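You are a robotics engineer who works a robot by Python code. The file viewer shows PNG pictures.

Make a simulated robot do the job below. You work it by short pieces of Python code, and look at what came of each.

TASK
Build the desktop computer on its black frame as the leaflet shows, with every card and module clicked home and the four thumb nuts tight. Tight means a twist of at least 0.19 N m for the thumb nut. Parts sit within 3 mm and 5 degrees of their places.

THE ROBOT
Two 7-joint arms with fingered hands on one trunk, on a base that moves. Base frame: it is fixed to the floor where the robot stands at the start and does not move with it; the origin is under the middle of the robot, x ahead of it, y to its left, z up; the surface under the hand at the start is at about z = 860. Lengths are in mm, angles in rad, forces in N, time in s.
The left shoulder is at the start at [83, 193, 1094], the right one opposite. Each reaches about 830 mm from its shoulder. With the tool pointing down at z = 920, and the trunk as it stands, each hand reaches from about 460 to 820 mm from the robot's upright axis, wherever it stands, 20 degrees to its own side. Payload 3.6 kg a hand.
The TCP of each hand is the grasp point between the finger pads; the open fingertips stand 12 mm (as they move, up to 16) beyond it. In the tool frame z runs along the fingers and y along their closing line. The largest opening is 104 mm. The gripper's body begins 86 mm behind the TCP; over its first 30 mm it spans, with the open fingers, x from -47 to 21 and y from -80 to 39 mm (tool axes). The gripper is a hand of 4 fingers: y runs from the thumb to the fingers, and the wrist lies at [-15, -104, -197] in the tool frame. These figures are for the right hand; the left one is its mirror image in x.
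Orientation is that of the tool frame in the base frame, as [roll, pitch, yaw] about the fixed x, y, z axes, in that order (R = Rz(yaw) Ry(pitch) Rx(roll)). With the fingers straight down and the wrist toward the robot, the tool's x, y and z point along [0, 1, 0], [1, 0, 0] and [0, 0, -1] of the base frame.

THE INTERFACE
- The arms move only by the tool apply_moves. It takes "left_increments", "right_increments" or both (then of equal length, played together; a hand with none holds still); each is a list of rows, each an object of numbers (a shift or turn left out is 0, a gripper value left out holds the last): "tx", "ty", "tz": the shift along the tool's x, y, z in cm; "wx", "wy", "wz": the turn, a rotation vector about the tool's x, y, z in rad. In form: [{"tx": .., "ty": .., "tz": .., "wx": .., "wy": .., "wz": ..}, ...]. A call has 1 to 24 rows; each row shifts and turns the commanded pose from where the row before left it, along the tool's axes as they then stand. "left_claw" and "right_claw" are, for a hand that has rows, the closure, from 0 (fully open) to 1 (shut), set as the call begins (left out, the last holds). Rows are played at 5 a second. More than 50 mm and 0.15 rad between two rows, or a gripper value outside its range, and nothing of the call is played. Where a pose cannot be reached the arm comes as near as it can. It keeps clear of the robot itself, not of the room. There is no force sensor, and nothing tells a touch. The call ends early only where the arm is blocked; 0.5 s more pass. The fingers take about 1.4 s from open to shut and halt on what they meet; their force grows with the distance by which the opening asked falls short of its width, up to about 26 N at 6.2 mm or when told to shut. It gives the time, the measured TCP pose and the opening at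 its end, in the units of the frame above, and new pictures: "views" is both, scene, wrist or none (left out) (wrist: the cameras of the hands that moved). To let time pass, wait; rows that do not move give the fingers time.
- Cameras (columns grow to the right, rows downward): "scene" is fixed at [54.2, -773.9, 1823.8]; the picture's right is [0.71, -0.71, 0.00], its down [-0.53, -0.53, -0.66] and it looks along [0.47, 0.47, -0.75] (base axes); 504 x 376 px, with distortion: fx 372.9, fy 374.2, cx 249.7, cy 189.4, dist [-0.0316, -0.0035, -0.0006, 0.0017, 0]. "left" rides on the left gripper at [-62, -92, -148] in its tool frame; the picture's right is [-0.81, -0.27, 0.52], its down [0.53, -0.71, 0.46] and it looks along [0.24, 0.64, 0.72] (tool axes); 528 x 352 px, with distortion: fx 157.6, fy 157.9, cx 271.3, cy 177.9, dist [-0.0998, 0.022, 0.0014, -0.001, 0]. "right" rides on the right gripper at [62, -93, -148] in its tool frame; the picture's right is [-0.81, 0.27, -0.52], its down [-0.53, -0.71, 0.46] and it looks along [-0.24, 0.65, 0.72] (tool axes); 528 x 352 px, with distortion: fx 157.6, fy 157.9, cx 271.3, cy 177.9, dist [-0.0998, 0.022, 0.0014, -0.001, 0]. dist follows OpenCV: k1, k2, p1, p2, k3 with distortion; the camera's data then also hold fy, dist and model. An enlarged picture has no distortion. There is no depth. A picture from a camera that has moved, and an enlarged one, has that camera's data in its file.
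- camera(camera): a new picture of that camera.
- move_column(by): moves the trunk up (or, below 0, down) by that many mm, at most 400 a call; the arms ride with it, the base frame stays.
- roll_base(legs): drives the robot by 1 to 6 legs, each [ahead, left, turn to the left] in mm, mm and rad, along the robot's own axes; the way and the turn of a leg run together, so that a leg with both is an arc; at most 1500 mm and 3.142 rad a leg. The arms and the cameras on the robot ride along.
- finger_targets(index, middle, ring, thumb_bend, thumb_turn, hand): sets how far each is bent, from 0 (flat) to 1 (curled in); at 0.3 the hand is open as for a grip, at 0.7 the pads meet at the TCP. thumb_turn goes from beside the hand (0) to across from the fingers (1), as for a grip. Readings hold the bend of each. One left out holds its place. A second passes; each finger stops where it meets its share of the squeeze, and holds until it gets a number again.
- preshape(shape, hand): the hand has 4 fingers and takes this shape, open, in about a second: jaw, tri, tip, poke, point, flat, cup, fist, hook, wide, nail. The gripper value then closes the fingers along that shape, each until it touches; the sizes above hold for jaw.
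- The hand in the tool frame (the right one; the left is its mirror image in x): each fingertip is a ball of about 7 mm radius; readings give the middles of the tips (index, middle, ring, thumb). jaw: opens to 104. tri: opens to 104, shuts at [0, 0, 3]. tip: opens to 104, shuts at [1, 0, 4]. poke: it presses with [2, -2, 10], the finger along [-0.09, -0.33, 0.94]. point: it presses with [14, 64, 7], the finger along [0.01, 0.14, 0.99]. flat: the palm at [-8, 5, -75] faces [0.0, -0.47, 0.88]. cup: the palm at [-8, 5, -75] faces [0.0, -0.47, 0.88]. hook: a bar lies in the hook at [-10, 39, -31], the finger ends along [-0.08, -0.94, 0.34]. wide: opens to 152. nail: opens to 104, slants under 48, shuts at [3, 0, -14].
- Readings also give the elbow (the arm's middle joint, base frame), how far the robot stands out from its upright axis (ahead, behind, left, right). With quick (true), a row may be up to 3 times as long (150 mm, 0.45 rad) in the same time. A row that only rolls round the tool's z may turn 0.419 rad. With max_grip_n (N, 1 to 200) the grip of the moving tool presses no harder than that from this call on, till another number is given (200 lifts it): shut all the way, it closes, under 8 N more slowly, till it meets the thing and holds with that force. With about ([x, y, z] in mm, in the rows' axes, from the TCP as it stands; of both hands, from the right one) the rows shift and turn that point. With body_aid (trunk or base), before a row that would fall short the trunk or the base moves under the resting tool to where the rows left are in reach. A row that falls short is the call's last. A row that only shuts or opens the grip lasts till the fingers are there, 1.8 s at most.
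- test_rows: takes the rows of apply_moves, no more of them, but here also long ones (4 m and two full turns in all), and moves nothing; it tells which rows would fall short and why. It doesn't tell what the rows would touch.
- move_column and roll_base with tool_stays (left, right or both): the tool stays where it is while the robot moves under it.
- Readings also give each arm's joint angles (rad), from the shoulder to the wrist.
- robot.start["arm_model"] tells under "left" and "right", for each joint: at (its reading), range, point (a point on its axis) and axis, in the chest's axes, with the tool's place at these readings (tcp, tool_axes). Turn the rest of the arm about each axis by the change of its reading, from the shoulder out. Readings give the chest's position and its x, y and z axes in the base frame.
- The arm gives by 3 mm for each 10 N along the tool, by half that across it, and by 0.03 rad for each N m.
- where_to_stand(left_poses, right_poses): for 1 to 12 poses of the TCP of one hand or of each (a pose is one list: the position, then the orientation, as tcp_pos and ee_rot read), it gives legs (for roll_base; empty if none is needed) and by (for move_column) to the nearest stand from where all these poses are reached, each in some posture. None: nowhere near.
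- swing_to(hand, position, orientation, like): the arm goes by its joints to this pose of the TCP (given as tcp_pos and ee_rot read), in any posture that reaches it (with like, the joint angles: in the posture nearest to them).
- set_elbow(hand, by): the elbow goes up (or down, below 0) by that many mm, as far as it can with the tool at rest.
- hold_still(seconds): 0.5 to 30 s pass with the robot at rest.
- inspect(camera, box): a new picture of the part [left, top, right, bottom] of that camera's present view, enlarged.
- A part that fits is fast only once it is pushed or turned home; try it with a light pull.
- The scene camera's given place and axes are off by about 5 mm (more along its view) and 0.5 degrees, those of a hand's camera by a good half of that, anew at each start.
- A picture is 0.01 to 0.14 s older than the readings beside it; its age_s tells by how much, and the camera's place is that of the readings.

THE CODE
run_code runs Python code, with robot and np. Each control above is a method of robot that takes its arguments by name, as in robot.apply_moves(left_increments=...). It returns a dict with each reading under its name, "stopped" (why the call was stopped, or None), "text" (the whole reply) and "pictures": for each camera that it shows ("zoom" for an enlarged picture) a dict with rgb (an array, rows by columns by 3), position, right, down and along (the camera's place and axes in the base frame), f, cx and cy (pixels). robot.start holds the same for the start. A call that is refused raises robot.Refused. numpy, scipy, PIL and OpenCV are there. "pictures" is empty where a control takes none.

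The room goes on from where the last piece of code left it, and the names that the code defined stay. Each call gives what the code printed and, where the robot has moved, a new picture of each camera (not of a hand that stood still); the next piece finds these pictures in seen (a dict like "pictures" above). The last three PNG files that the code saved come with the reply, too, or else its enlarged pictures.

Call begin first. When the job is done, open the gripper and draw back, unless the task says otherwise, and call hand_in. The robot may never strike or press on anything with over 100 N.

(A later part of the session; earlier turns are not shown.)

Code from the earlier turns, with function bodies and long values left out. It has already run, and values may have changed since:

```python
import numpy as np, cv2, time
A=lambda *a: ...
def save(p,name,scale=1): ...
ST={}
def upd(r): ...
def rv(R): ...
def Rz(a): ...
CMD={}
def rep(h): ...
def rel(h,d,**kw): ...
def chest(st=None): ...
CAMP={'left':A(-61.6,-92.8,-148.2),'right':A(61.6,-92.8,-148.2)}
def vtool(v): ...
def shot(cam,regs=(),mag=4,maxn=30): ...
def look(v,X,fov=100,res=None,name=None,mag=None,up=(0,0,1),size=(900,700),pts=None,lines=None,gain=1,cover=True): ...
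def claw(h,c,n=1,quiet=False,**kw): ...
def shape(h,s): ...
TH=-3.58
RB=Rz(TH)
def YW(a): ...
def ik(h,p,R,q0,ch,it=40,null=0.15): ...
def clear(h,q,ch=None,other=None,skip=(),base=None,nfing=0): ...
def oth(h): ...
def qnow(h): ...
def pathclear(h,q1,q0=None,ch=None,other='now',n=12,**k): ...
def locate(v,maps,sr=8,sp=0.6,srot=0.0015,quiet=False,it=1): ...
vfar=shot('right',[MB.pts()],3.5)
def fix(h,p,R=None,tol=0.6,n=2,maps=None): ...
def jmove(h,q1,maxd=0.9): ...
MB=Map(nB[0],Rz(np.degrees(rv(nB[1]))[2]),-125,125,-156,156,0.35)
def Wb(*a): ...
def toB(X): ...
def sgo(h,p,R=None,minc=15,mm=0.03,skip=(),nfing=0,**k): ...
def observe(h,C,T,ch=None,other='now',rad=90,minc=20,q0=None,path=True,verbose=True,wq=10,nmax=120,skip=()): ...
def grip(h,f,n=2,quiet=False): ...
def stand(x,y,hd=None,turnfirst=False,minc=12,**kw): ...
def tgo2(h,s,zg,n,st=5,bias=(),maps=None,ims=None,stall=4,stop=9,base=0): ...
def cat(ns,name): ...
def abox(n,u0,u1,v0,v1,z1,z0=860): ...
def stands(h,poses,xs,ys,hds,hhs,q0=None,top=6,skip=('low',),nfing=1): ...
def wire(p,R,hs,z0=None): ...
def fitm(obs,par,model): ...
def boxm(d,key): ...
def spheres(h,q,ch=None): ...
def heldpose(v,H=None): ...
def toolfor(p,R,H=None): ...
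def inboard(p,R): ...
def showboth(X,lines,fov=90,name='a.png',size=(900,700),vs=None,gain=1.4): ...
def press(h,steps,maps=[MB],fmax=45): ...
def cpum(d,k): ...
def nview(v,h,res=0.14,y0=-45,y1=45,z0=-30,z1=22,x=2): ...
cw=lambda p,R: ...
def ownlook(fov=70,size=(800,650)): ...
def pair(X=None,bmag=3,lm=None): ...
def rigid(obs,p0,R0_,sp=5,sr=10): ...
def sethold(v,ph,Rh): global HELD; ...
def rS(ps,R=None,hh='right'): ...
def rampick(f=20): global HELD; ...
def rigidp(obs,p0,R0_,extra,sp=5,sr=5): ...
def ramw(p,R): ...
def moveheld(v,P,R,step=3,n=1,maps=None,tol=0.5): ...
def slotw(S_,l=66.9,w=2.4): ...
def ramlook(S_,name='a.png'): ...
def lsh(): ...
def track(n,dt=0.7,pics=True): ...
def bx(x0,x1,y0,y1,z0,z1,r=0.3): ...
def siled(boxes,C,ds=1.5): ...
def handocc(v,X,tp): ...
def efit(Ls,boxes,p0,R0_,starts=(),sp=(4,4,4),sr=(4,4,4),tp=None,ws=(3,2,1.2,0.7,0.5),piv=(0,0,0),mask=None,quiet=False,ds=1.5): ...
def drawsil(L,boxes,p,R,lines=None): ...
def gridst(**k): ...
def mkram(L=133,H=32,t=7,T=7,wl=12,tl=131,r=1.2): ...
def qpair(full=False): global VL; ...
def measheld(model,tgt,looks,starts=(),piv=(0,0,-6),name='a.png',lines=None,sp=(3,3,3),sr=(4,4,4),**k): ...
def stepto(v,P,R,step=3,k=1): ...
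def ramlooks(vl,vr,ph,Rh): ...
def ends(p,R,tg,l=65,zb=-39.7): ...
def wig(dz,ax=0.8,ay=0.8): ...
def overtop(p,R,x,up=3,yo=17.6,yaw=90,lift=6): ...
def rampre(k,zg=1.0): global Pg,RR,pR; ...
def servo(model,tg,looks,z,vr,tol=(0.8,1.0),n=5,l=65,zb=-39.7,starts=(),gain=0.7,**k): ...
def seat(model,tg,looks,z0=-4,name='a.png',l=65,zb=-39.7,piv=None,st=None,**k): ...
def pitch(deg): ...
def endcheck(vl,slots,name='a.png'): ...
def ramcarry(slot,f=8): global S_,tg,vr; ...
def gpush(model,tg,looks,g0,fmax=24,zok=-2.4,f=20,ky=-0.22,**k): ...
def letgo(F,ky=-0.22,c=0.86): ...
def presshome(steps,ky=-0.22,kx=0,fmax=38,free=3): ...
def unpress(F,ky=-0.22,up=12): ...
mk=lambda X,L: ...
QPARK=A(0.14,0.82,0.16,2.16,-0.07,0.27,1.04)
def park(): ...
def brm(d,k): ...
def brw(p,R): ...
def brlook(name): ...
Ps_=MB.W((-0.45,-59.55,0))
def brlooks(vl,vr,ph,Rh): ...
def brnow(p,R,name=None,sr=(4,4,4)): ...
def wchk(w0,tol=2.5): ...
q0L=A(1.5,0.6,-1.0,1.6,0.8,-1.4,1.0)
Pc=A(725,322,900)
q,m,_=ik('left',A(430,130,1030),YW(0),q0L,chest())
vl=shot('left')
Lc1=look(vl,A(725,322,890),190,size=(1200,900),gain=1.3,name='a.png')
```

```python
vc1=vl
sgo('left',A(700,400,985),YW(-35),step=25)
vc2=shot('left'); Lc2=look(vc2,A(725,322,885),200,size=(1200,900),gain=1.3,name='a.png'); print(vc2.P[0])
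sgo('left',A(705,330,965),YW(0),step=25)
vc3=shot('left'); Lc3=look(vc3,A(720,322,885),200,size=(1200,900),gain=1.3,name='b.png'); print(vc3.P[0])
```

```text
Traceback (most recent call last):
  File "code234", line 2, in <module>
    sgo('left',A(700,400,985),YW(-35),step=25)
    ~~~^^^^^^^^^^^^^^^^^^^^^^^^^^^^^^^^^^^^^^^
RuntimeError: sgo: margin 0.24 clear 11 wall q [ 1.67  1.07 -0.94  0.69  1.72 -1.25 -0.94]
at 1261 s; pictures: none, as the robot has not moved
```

```python
sgo('left',A(670,395,985),YW(-5),step=25)
vc2=shot('left'); Lc2=look(vc2,A(725,322,885),200,size=(1200,900),gain=1.3,name='a.png'); print(vc2.P[0])
sgo('left',A(705,335,965),YW(0),step=25)
vc3=shot('left'); Lc3=look(vc3,A(720,322,885),200,size=(1200,900),gain=1.3,name='b.png'); print(vc3.P[0])
```

```text
l t1262 p [671.7 395.4 984.9] err [ 1.7  0.4 -0.1] [-0.3  0.   0.2] w 78.4 q [ 1.48  1.36 -1.    1.33  1.44 -0.96  0.04] 
[ 570.268  346.169 1129.939]
l t1263 p [705.6 335.  965.8] err [ 0.6 -0.   0.8] [-0.  -0.   0.2] w 78.4 q [ 1.53  1.2  -1.06  1.31  1.21 -0.98  0.32] 
[ 609.223  276.746 1110.148]
at 1263 s; pictures: scene, left, a.png, b.png
```

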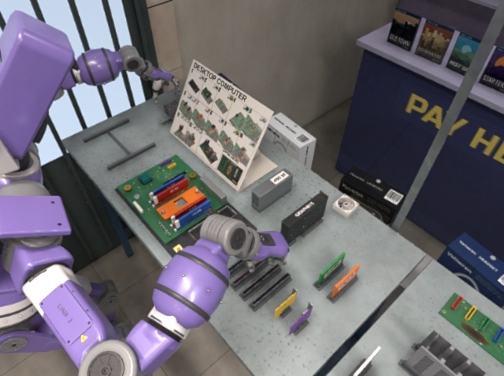

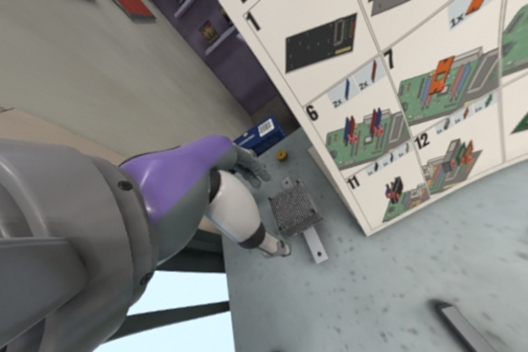

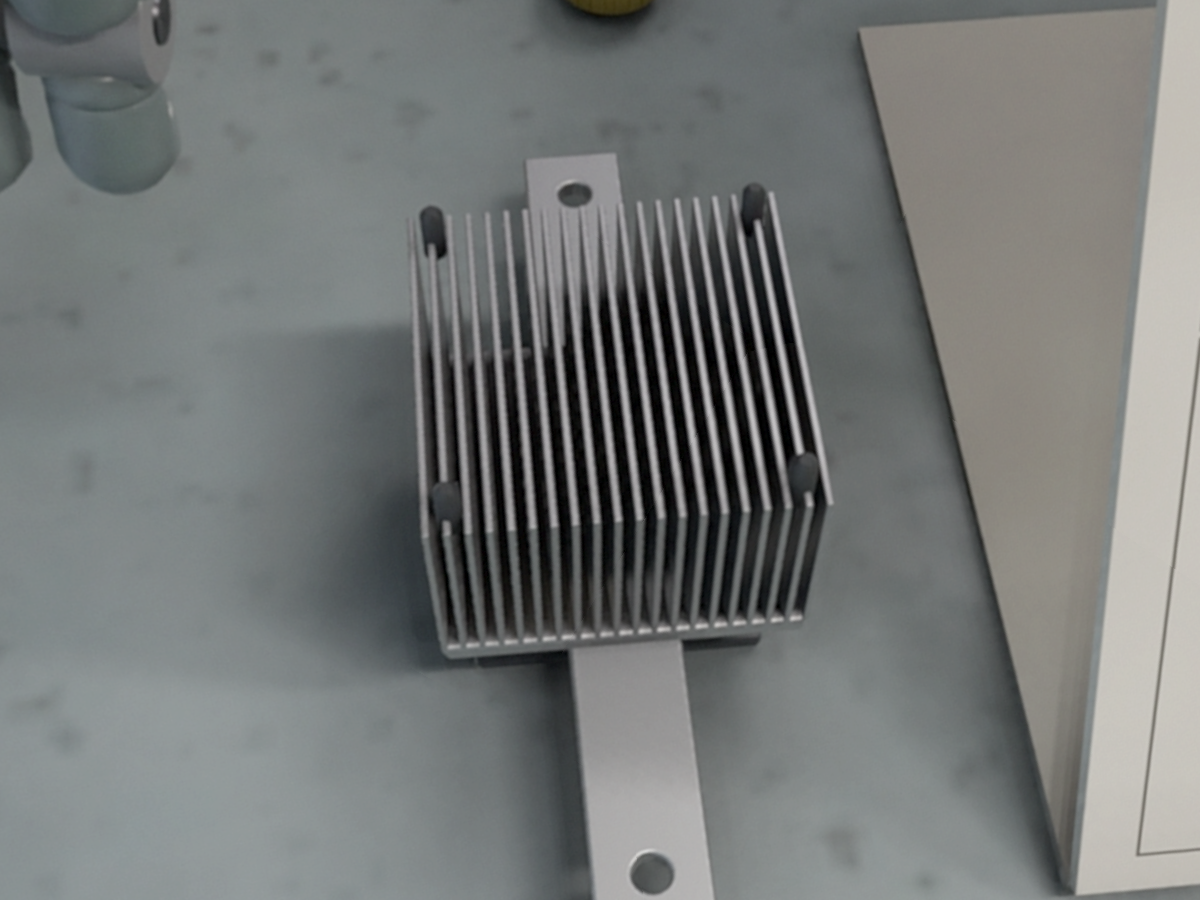

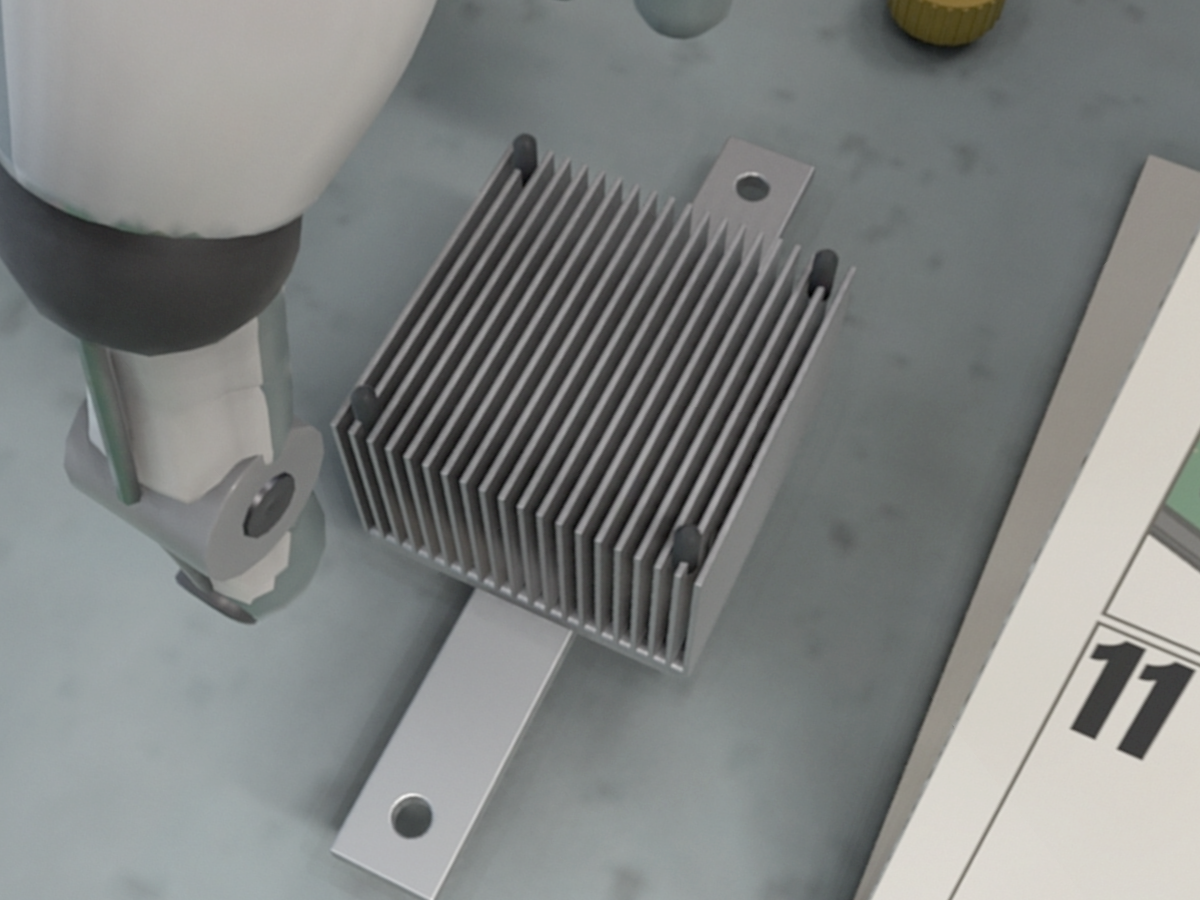

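```python
def coolm(d,k):
    t,sx,sy=k
    x,y,z={'t':(sx*d['a']/2,sy*d['b']/2,d['H']),'b':(sx*d['a']/2,sy*d['b']/2,d['zb']),'s':(sx*d['L']/2,sy*d['W']/2,0),'h':(sx*d['e'],0,0),'p':(sx*d['pa']/2,sy*d['pb']/2,d['pz'])}[t]
    return Wb(d['u'],d['v'],d['z'])+Rz(TH+d['yaw'])@A(x,y,z)
c1=[((321,457),('t',-1,1)),((707,593),('t',-1,-1)),((840,281),('t',1,-1)),((353,598),('b',-1,1)),((690,718),('b',-1,-1)),((706,174),('s',1,1)),((794,202),('s',1,-1)),((731,223),('h',1,0)),((414,872),('h',-1,0)),((354,427),('p',-1,1)),((690,544),('p',-1,-1)),((811,274),('p',1,-1)),((498,177),('p',1,1))]
c2=[((422,540),('t',-1,1)),((833,503),('t',-1,-1)),((774,192),('t',1,-1)),((407,215),('t',1,1)),((445,660),('b',-1,1)),((803,625),('b',-1,-1)),((525,158),('s',1,1)),((617,153),('s',1,-1)),((574,194),('h',1,0)),((652,872),('h',-1,0)),((446,494),('p',-1,1)),((803,466),('p',-1,-1)),((754,195),('p',1,-1)),((431,217),('p',1,1))]
c3=[((332,425),('t',-1,1)),((703,585),('t',-1,-1)),((856,268),('t',1,-1)),((371,539),('b',-1,1)),((684,676),('b',-1,-1)),((731,138),('s',1,1)),((815,167),('s',1,-1)),((332,850),('s',-1,1)),((752,186),('h',1,0)),((411,816),('h',-1,0)),((364,398),('p',-1,1)),((687,539),('p',-1,-1)),((826,262),('p',1,-1)),((525,146),('p',1,1))]
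oc=[(L.o(*a),k) for L,c in ((Lc1,c1),(Lc2,c2),(Lc3,c3)) for a,k in c]
u0=toB(A(725,322,0))
parc={'u':(u0[0],20),'v':(u0[1],20),'z':(875,15),'yaw':(0,10),'a':(60,5),'b':(60,5),'H':(38,15),'zb':(0,5),'L':(156,15),'W':(18,5),'e':(66.05,.05),'pa':(50,5),'pb':(50,5),'pz':(42,15)}
dc=fitm(oc,parc,coolm)
vs=shot('scene'); pc=Wb(dc['u'],dc['v'],dc['z']); Rc=Rz(TH+dc['yaw'])
def coolw(p,R,d=None):
    d=d or dc
    return wire(p+R@A(0,0,d['zb']),R,(d['a']/2,d['b']/2,d['H']-d['zb']),0)+wire(p,R,(d['L']/2,d['W']/2,0),0)[:1]
look(vs,pc+A(0,0,10),200,size=(900,700),gain=1.4,name='a.png',lines=coolw(pc,Rc))
look(vfar,pc+A(0,0,10),160,size=(900,700),gain=1.4,name='b.png',lines=coolw(pc,Rc),cover=False);
```

```text
u=697.80(0.15) v=365.77(0.06) z=879.97(0.29) yaw=0.04(0.05) a=57.45(0.21) b=57.07(0.17) H=39.98(0.23) zb=1.35(0.38) L=150.47(0.35) W=17.12(0.21) e=66.01(0.05) pa=49.66(0.19) pb=49.76(0.16) pz=44.15(0.22) | res [0.17 0.17 0.3  0.59 0.74 0.27 0.33 0.12 0.48 0.16 0.3  0.2  0.37 0.39 0.31 0.4  0.68 0.1  0.69 0.41 0.45 0.05 0.64 0.28 0.25 0.12 0.31 0.27 0.5  0.31 0.54
 0.78 0.43 0.12 0.32 0.29 0.24 0.18 0.3  0.18 0.17]
at 1263 s; pictures: a.png, b.png
```

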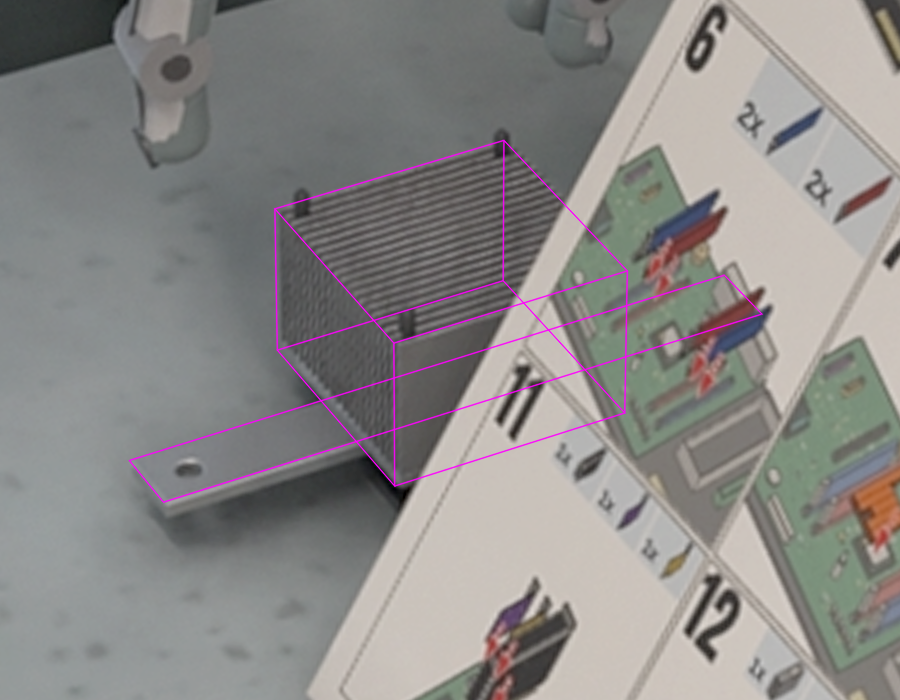

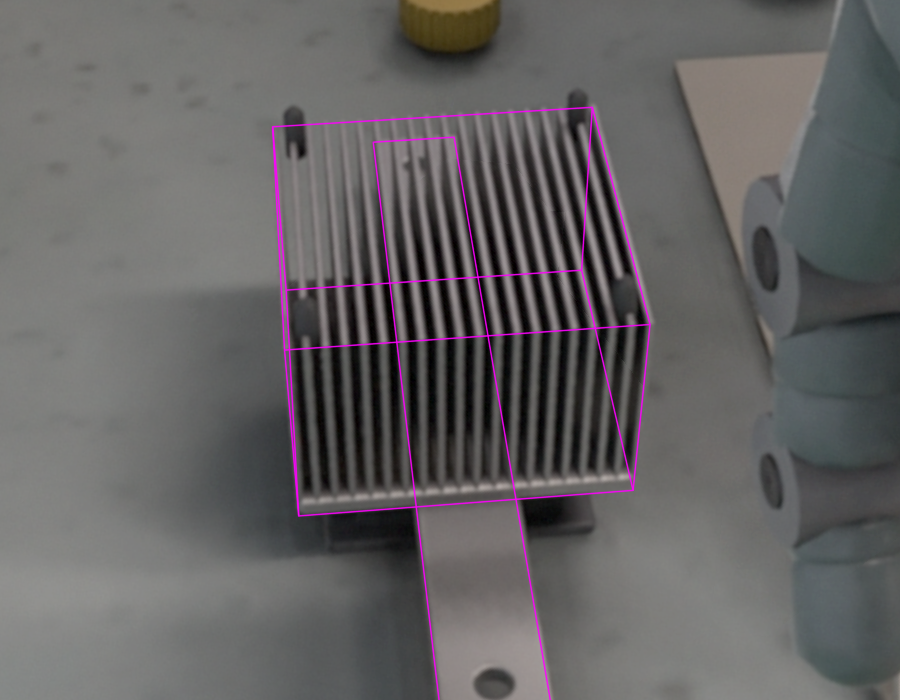

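```python
h='left'
COOL=[bx(-28.6,28.6,-28.5,28.5,0.5,40,0.05),bx(-75.1,75.1,-8.55,8.55,-3,0,0.2)]
Rg=YW(dc['yaw']); pg=pc+A(0,0,31)
claw(h,0.28)
sgo(h,pg+A(0,0,40),Rg,skip=('low','cooler'),step=15); fix(h,pg+A(0,0,40),Rg,n=1)
sgo(h,pg,Rg,skip=('low','cooler'),step=8); fix(h,pg,Rg,n=2)
v=shot(h); L=look(v,pc+A(-15,0,20),170,size=(1100,850),gain=1.3); save(drawsil(L,COOL,pc,Rc),'a.png')
vs=shot('scene'); look(vs,pc+A(0,0,20),200,size=(900,700),gain=1.4,name='b.png');
```

```text
left claw 0.28 w 75.6 [[-8.7, 45.8, 4.3], [9.9, 43.9, 3.8], [25.3, -6.9, -55.4], [0.8, -45.1, 3.3]] [0.41, 0.41, 0.95, 0.41, 0.99] 
l t1264 p [720.4 320.7 952.1] err [ 1.1 -0.8  1.1] [-0.1  0.   0.1] w 75.9 q [ 1.55  1.13 -1.05  1.26  1.18 -0.98  0.31] 
fix left [ 0.13  0.3  -1.01] [-0.06 -0.01  0.  ] q [ 1.54  1.14 -1.05  1.26  1.18 -0.97  0.32]
l t1266 p [720.4 321.2 910.9] err [ 1.1 -0.3 -0.1] [-0.1  0.   0.1] w 75.9 q [ 1.47  1.11 -1.06  1.22  1.16 -0.89  0.32] 
fix left [-0.42  0.81  0.58] [-0.12 -0.09  0.02] q [ 1.47  1.12 -1.06  1.23  1.16 -0.89  0.32]
at 1267 s; pictures: scene, left, a.png, b.png
```

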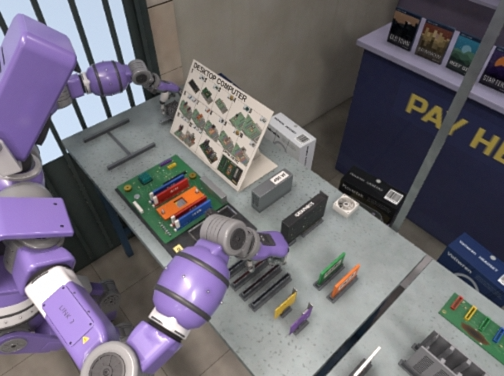

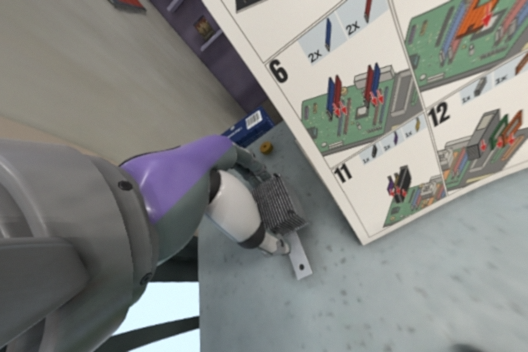

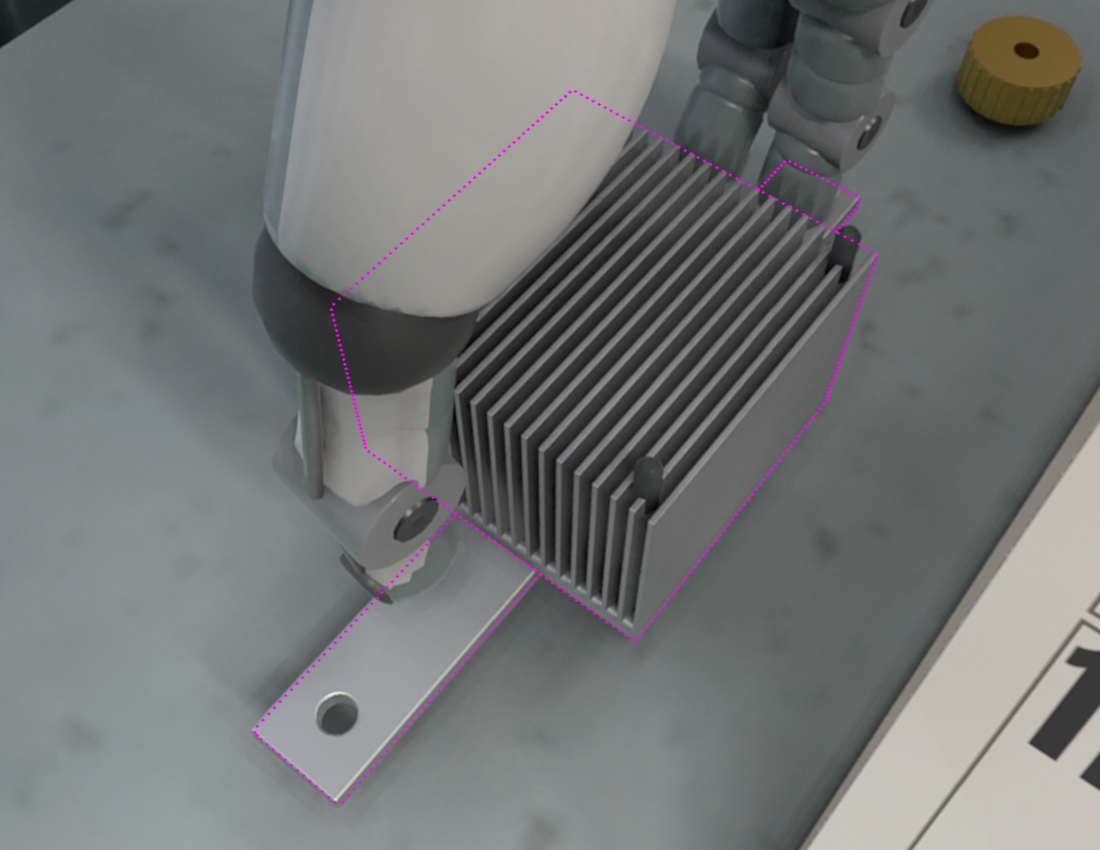

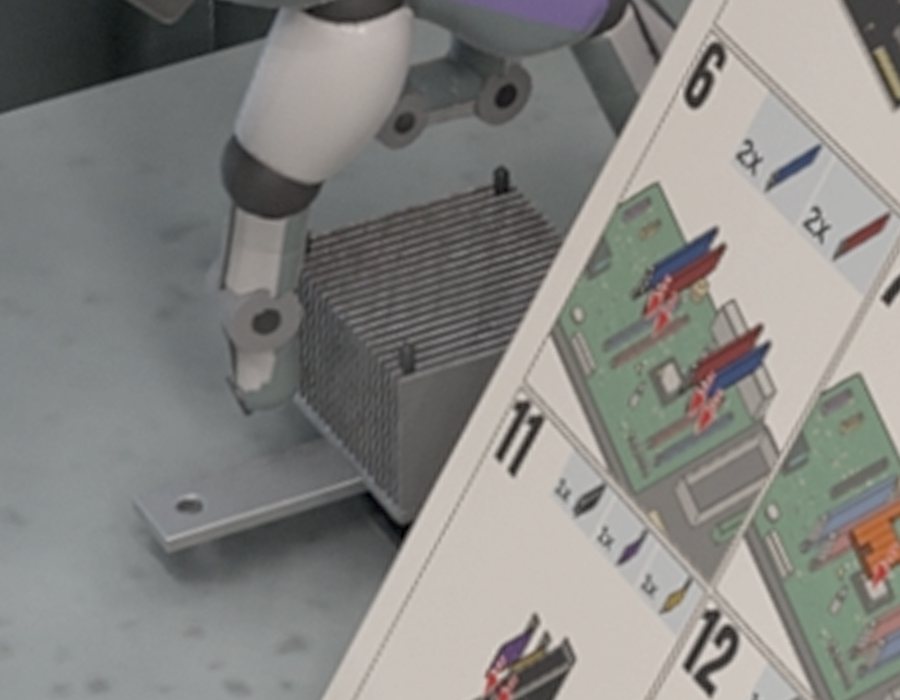

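```python
claw(h,0.38,max_grip_n=18); grip(h,18)
def ownfit(model,p,R,c=(0,0,0),fov=170,name=None,piv=(0,0,0),sp=(2,2,2),sr=(3,3,3),starts=()):
    v=shot(h); L=look(v,p+R@A(c),fov,size=(1100,850),gain=1.3)
    p,R=efit([L],model,p,R,starts,tp=vtool(v),piv=piv,sp=sp,sr=sr,quiet=True); pt,Rt=vtool(v)
    print('t%.0f'%ST['clock'],'in tool',(Rt.T@(p+R@A(piv)-pt)).round(2),'rot in bench',np.degrees(rv(RB.T@R)).round(2),'w',ST[h+'_width'],A(ST[h+'_fingertips'])[[0,1,3]].tolist())
    if name: save(drawsil(L,model,p,R),name)
    sethold(v,p,R)
    return p,R,v
p_,R_,v=ownfit(COOL,pc,Rc,(-15,0,20),piv=(0,0,28))
rel(h,(0,0,25),step=4)
v=shot(h); p_,R_=heldpose(v)
p_,R_,v=ownfit(COOL,p_,R_,(-15,0,20),piv=(0,0,28))
upd(robot.hold_still(seconds=4))
p_,R_,v=ownfit(COOL,p_,R_,(-15,0,20),piv=(0,0,28),name='a.png')
vs=shot('scene'); look(vs,p_+A(0,0,10),200,size=(900,700),gain=1.4,name='b.png');
```

```text
left claw 0.38 w 65.9 [[-9.4, 39.6, 4.8], [9.0, 38.8, 4.3], [25.3, -6.9, -55.4], [-0.3, -40.2, 2.7]] [0.45, 0.45, 0.95, 0.44, 0.99] 
left claw 1.0 w 50.8 [[-9.2, 33.7, 4.0], [8.4, 33.8, 4.0], [24.9, -5.8, -63.1], [-0.1, -34.0, 2.5]] [0.49, 0.49, 1.0, 0.52, 1.0] 
t1270 in tool [ 0.51 -0.77  2.89] rot in bench [-0.96 -0.89 -0.15] w 50.8 [[-9.2, 33.7, 4.0], [8.4, 33.8, 4.0], [-0.1, -34.0, 2.5]]
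l t1271 p [719.1 321.9 935.7] err [ 1.  -0.4 -1.5] [0.  0.3 0. ] w 50.7 q [ 1.51  1.13 -1.04  1.25  1.16 -0.96  0.32] 
t1271 in tool [ 0.65 -1.1   2.87] rot in bench [-2.17 -0.96 -0.3 ] w 50.7 [[-8.3, 33.6, 4.4], [8.4, 33.8, 4.0], [-0.1, -34.0, 2.5]]
t1275 in tool [ 0.7  -1.45  2.48] rot in bench [-2.24 -1.25 -1.13] w 49.3 [[-7.7, 33.2, 4.1], [8.4, 33.8, 4.0], [-0.1, -34.0, 2.5]]
at 1275 s; pictures: scene, left, a.png, b.png
```

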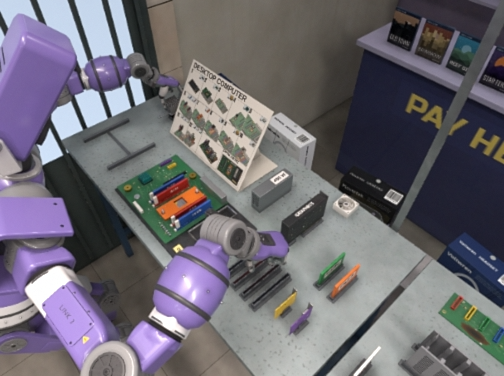

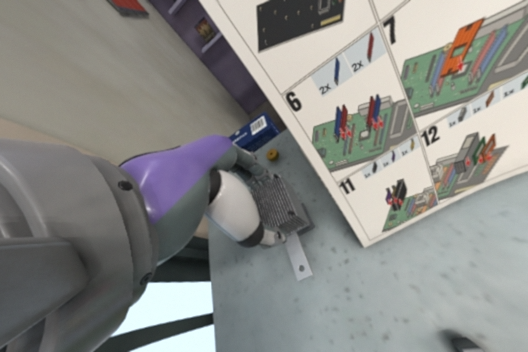

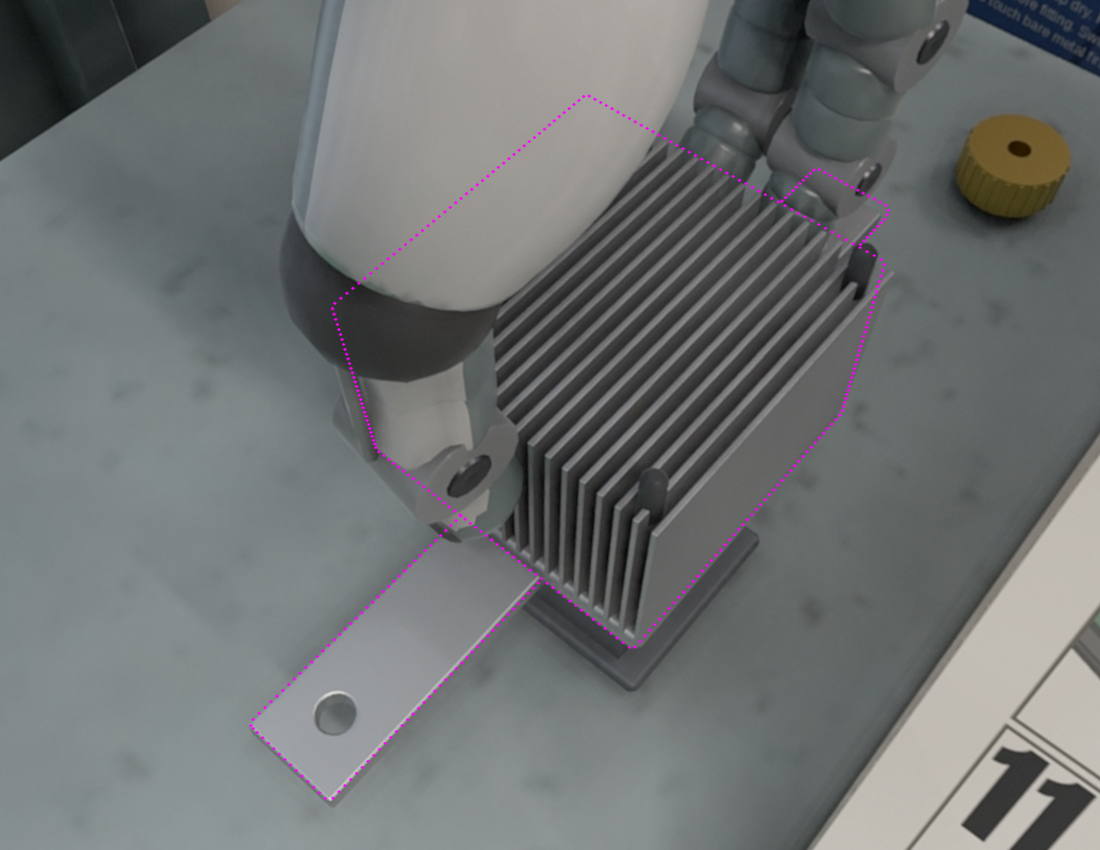

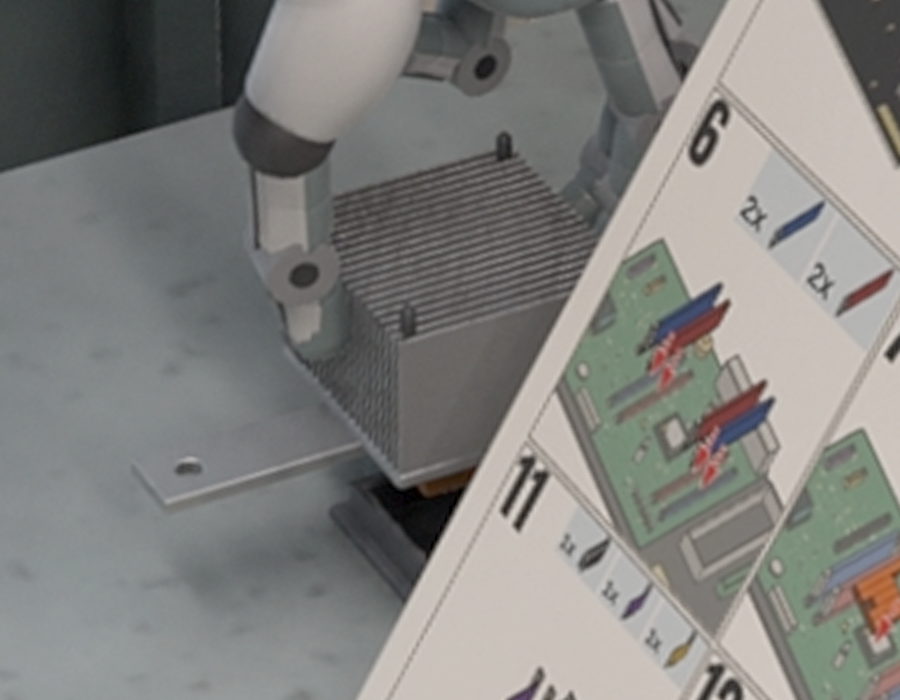

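```python
ims=[]
for i in range(3):
    if i: upd(robot.hold_still(seconds=4))
    p_,R_,v=ownfit(COOL,p_,R_,(-15,0,20),piv=(0,0,28),starts=gridst(rx=(-1.5,1.5),rz=(-1,1)))
    pt,Rt=vtool(v); L=look(v,pt+Rt@A(0,-5,10),120,size=(620,760),gain=1.5); ims.append(drawsil(L,COOL,p_,R_))
save(np.hstack(ims),'a.png')
```

```text
t1275 in tool [ 1.54 -1.76  2.49] rot in bench [-3.26 -1.92 -1.18] w 49.3 [[-7.7, 33.2, 4.1], [8.4, 33.8, 4.0], [-0.1, -34.0, 2.5]]
t1279 in tool [ 1.68 -1.85  2.51] rot in bench [-3.51 -2.16 -1.18] w 49.3 [[-7.7, 33.2, 4.1], [8.4, 33.8, 4.0], [-0.1, -34.0, 2.5]]
t1283 in tool [ 1.68 -2.01  2.43] rot in bench [-3.73 -2.17 -1.24] w 49.3 [[-7.7, 33.2, 4.1], [9.5, 33.4, 4.0], [-0.1, -34.0, 2.5]]
at 1283 s; pictures: scene, a.png
```

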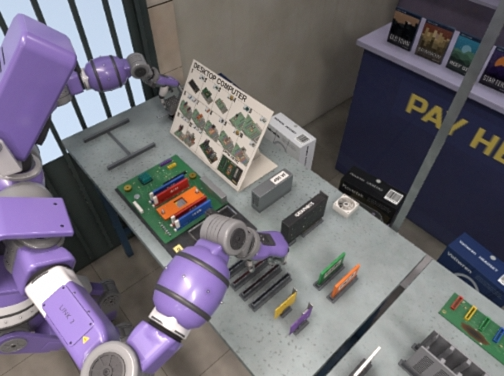

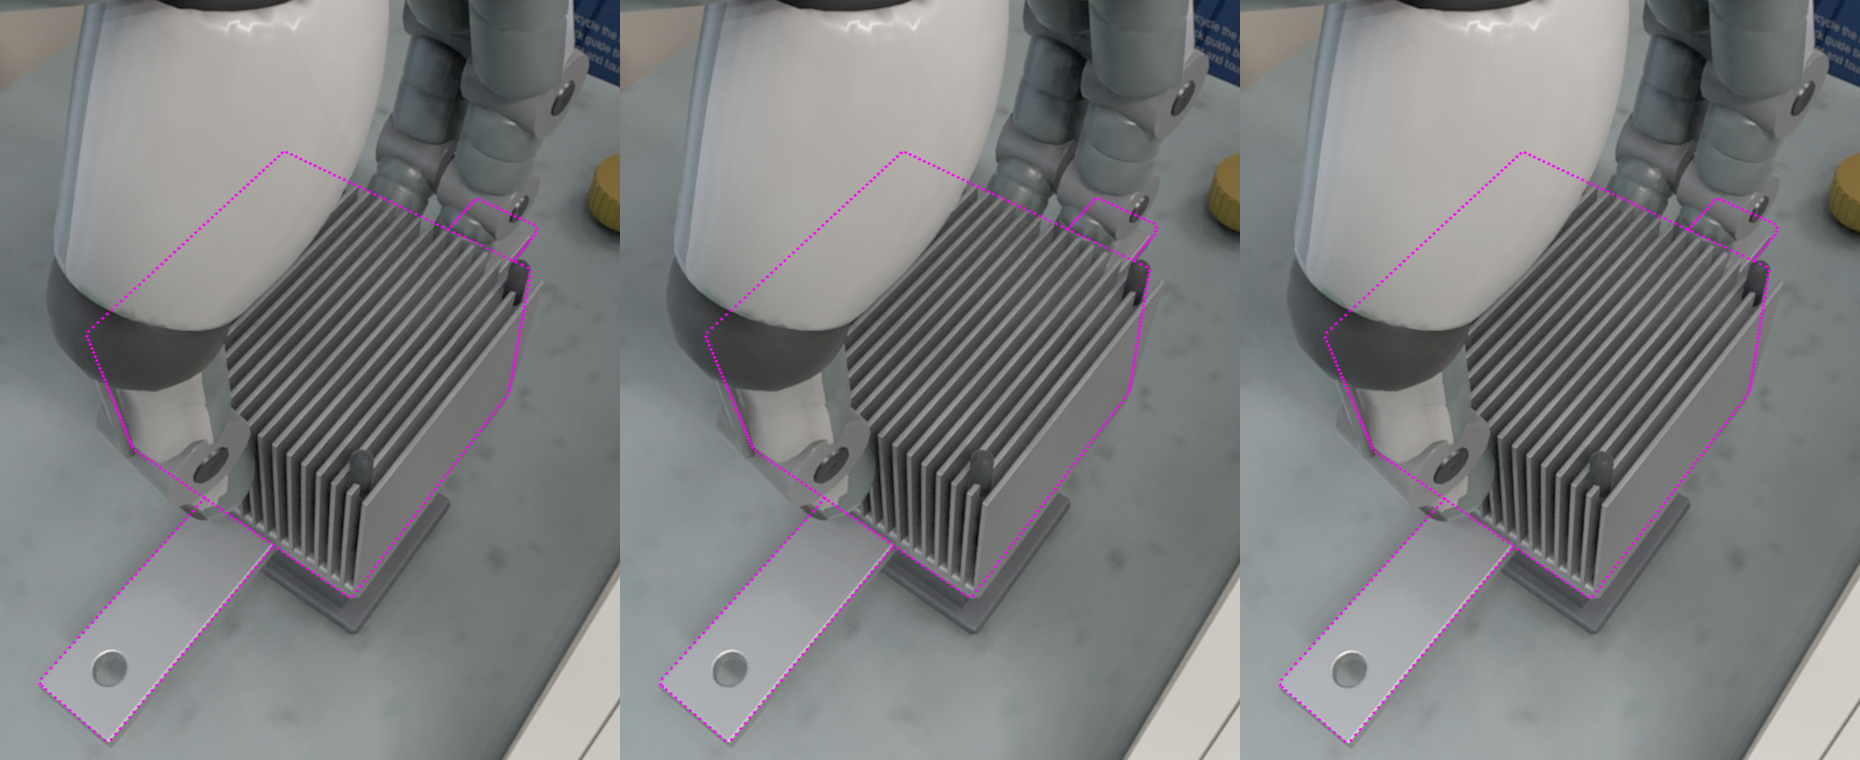

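```python
rel(h,(0,0,45),step=10); wchk(49.3)
sgo(h,A(560,300,1000),YW(0),step=20); wchk(49.3)
sgo(h,A(560,170,1000),YW(0),step=20); wchk(49.3)
stand(-160,-130,-3); rep('left'); rep('right'); wchk(49.3)
Pd=MB.W((-0.45,-59.55,23+31))
oS=[spheres('left',ik('left',p,YW(0),qnow('left'),chest())[0]) for p in (Pd+A(0,0,60),Pd,Pd+A(0,100,60))]
o=observe('right',MB.W((-70,-270,130)),Ps_+A(0,0,30),other=oS,minc=22)
```

```text
l t1285 p [719.6 321.5 982.5] err [ 1.5 -0.8  0.3] [0.  0.3 0. ] w 49.3 q [ 1.58  1.14 -1.    1.28  1.17 -1.07  0.3 ] 
l t1287 p [560.7 300.8 999.2] err [ 0.7  0.8 -0.8] [0.2 0.1 0. ] w 49.3 q [ 1.39  1.64 -1.    2.06  1.16 -1.01  0.76] 
l t1289 p [ 559.7  171.  1000.5] err [-0.3  1.   0.5] [-0.1 -0.1  0.2] w 49.8 q [ 1.49  1.28 -1.01  2.18  0.93 -1.38  1.06] 
base [-155.8   -126.3     -3.037] t 1291.5 out [554.0, 260.0, 557.0, 564.0] 
l t1292 p [ 340.5  137.6 1001.7] err [0. 0. 0.] [0. 0. 0.] w 49.8 q [ 1.49  1.28 -1.01  2.18  0.93 -1.37  1.06] 
r t1292 p [ 315.5 -534.7 1048.6] err [0. 0. 0.] [0. 0. 0.] w 64.5 q [ 1.44  1.41 -0.81  1.96  1.19 -1.27  0.65] 
1560 cands
sc11 q [ 1.52  0.64 -1.43  1.25  0.97  0.35  0.58] tcp [ 530. -218.  990.] z [ 0.55  0.66 -0.51] cam [ 358. -283. 1010.] clr 38 low path 38 low m0.80
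sc48 q [ 1.29  0.73 -1.12  1.46  1.13  0.22  0.46] tcp [ 500. -238. 1002.] z [ 0.55  0.71 -0.44] cam [ 326. -296. 1028.] clr 38 low path 38 low m1.01
sc52 q [ 1.19  0.5  -0.57  1.46  0.89 -0.78 -0.12] tcp [ 517. -284.  962.] z [ 0.4   0.21 -0.89] cam [ 355. -299. 1051.] clr 30 low path 30 low m0.91
at 1292 s; pictures: scene, right, left
```

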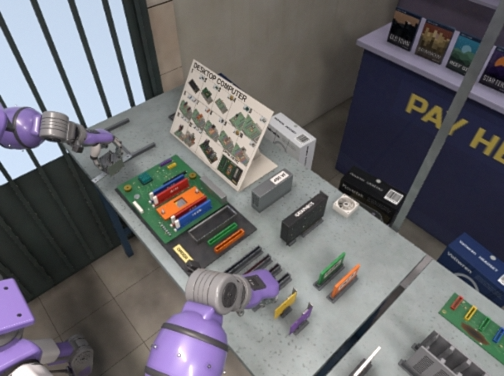

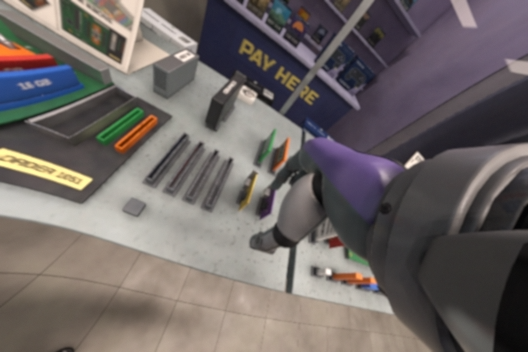

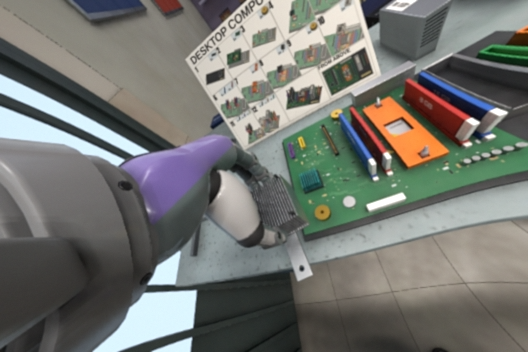

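```python
sgo(h,A(440,60,1000),YW(0),step=20); wchk(49.5)
jmove('right',o[0][1],0.7)
def qpair(full=False):
    vr=shot(h,[MB.pts()],2.5,maxn=6); locate(vr,[MB],quiet=True)
    vl=shot(oth(h),[MB.pts()],3,maxn=5); locate(vl,[MB],quiet=True)
    return vl,vr
tgC=(MB.W((-0.45,-59.55,23)),MB.R.copy())
sgo(h,Pd+A(0,0,65),YW(0),step=20); wchk(49.5)
sgo(h,Pd+A(0,0,40),YW(0),step=10,skip=('low','ramL','ramR')); wchk(49.5)
vl,vr=qpair(); p_,R_=heldpose(vr)
La=look(vl,p_+A(0,0,2),190,size=(1300,900),gain=1.3,name='a.png'); Lb=look(vr,p_+A(-20,0,8),170,size=(1100,900),gain=1.3,name='b.png')
```

```text
l t1294 p [439.2  61.1 998.9] err [-0.8  1.1 -1.1] [0.1 0.1 0. ] w 49.8 q [ 1.6   0.88 -1.04  1.78  0.9  -1.36  0.78] 
r t1295 p [ 438.6 -444.8 1011.6] err [ 1.4 -0.7  0.6] [-0.  -0.2  0.2] w 64.5 q [ 1.46  1.15 -1.    1.72  1.11 -0.73  0.63] 
r t1296 p [ 512.2 -337.9  990.2] err [ 0.7 -0.1 -1.2] [-0.2  0.  -0.2] w 64.6 q [ 1.44  0.88 -1.14  1.49  1.05 -0.22  0.55] 
r t1297 p [ 530.1 -219.2  991.1] err [ 0.6  1.  -1.3] [-0.2 -0.   0. ] w 64.6 q [ 1.53  0.64 -1.43  1.25  0.97  0.35  0.58] 
l t1299 p [441.2 -78.3 997.8] err [ 0.8 -0.7 -1. ] [ 0.2 -0.  -0. ] w 49.8 q [ 1.67  0.53 -1.14  1.7   0.75 -1.51  1.  ] 
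l t1300 p [439.6 -78.1 972.9] err [-0.8 -0.5 -0.9] [ 0.1  0.1 -0. ] w 49.8 q [ 1.62  0.54 -1.16  1.7   0.71 -1.47  1.  ]
at 1300 s; pictures: scene, right, left, a.png, b.png
```

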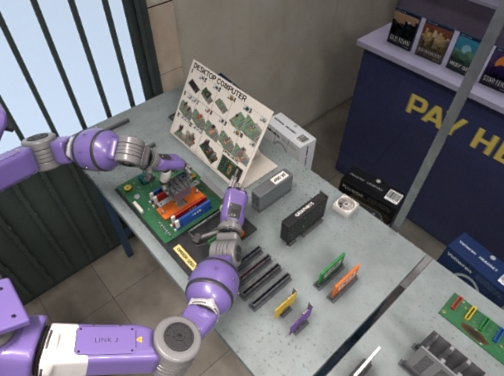

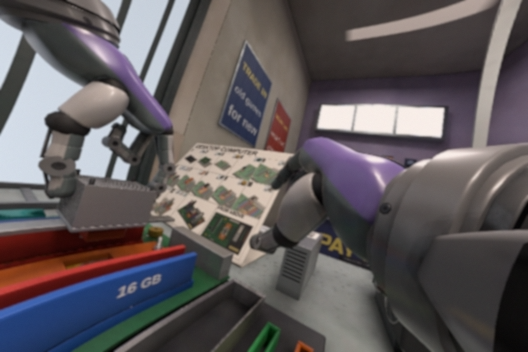

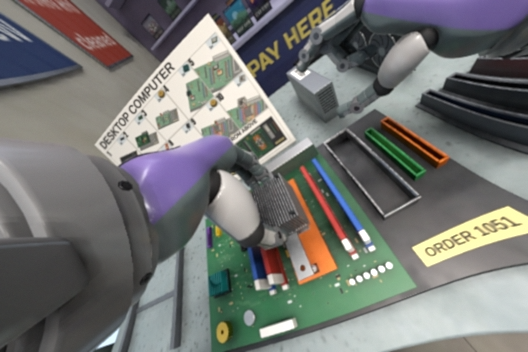

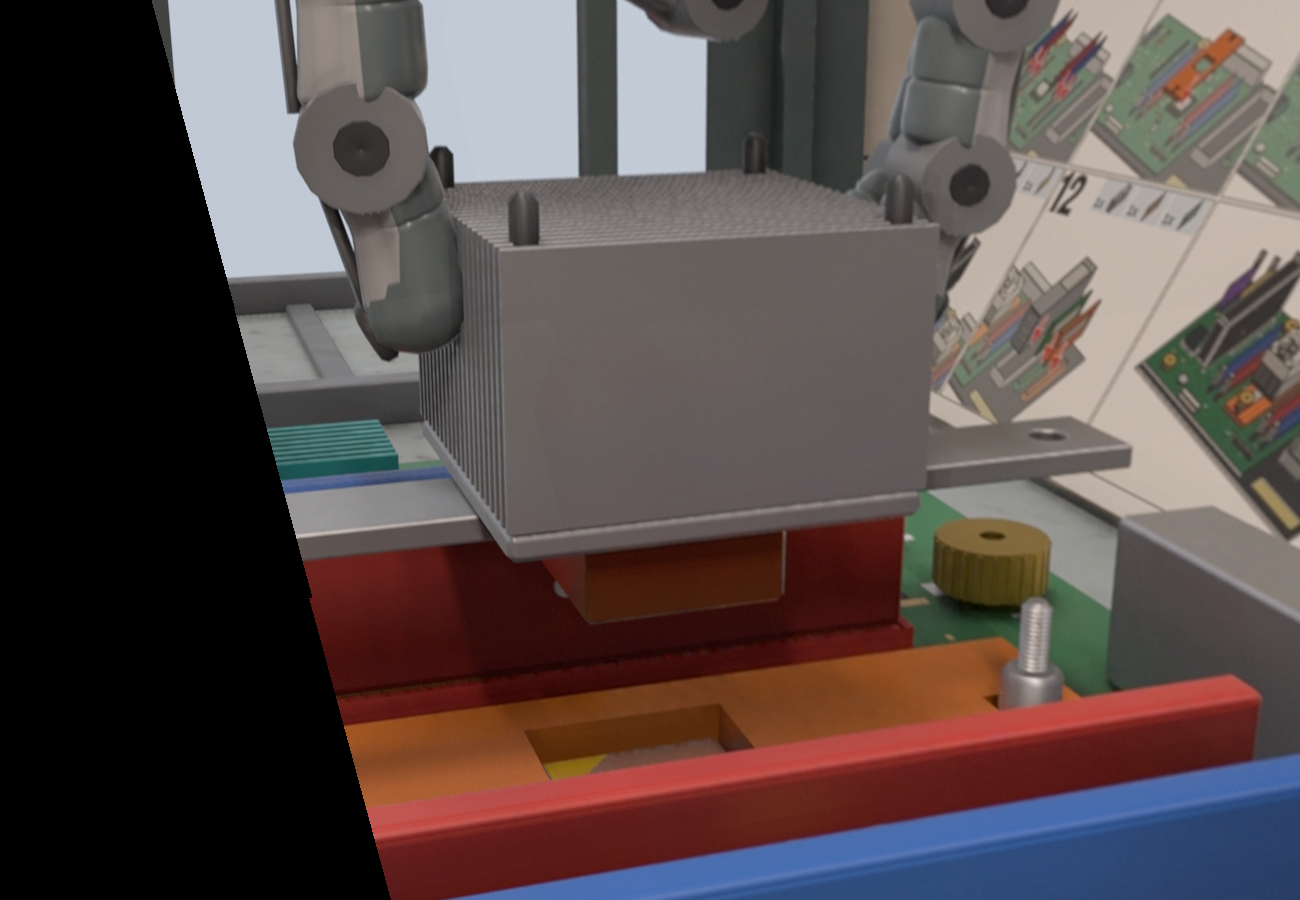

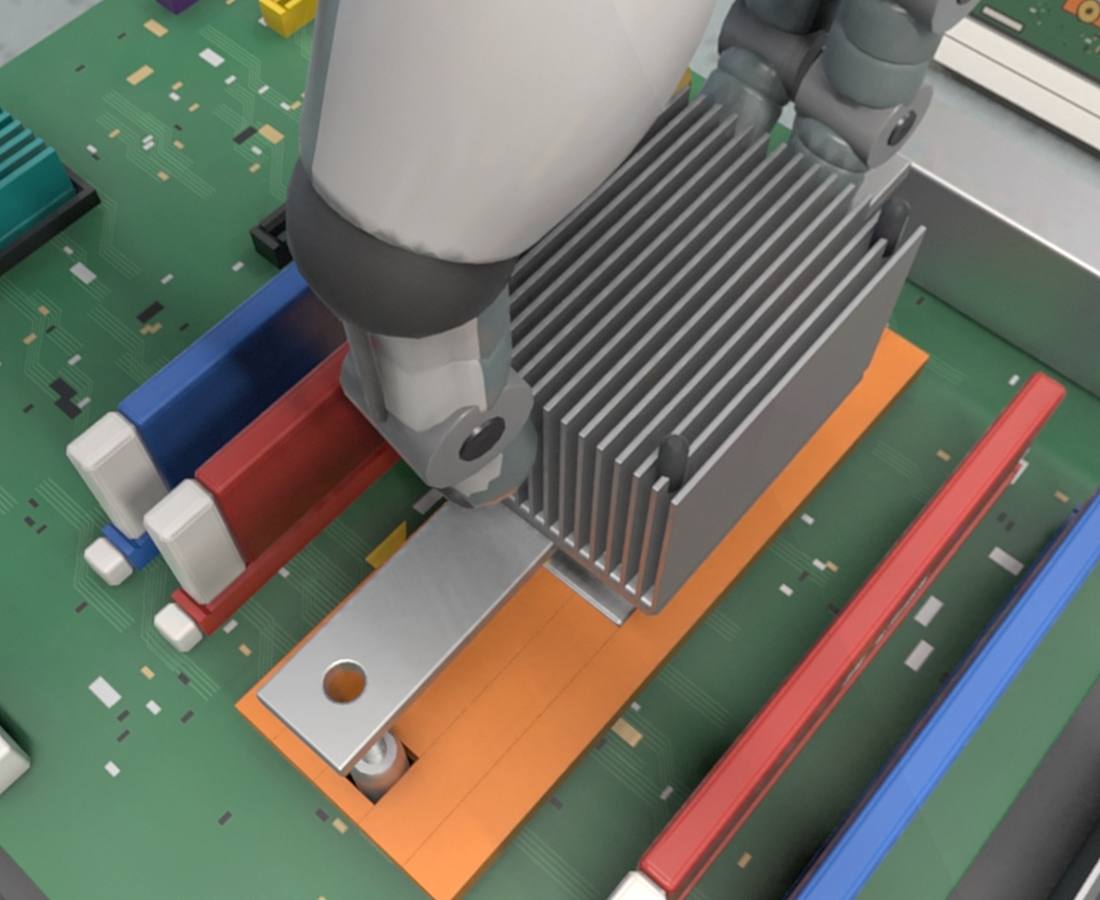

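```python
pr,Rr=CMD['right']; cam=pr+Rr@CAMP['right']; Q=Rz(8)
sgo('right',cam+Q@(pr-cam)+A(-30,-8,10),Q@Rr,step=15)
vr=shot(h,[MB.pts()],2.5,maxn=6); locate(vr,[MB]); vl=shot('right',[MB.pts()],3,maxn=6); locate(vl,[MB])
posts=[A([MB.W((x,y,0)),MB.W((x,y,32.1))]) for x,y in ((65.6,-59.6),(-66.5,-59.5))]
La=look(vl,p_+A(-10,0,-2),200,size=(1400,900),gain=1.3,name='a.png',lines=posts); Lb=look(vr,p_+A(-20,0,8),170,size=(1100,900),gain=1.3,name='b.png',lines=posts)
```

```text
r t1301 p [ 487.6 -203.6 1002.6] err [-1.1  1.2  0.2] [-0.2  0.  -0. ] w 64.6 q [ 1.59  0.72 -1.54  1.38  0.89  0.4   0.71] 
loc left n [219] inl 219 e0.42 d [ 0.81 -0.31 -0.67] [-0.02  0.01  0.09] sd [0.12 0.09 0.09]
loc right n [51] inl 49 e0.41 d [ 0.43 -0.91  0.3 ] [-0.09  0.05 -0.02] sd [0.12 0.18 0.21]
at 1301 s; pictures: scene, right, a.png, b.png
```

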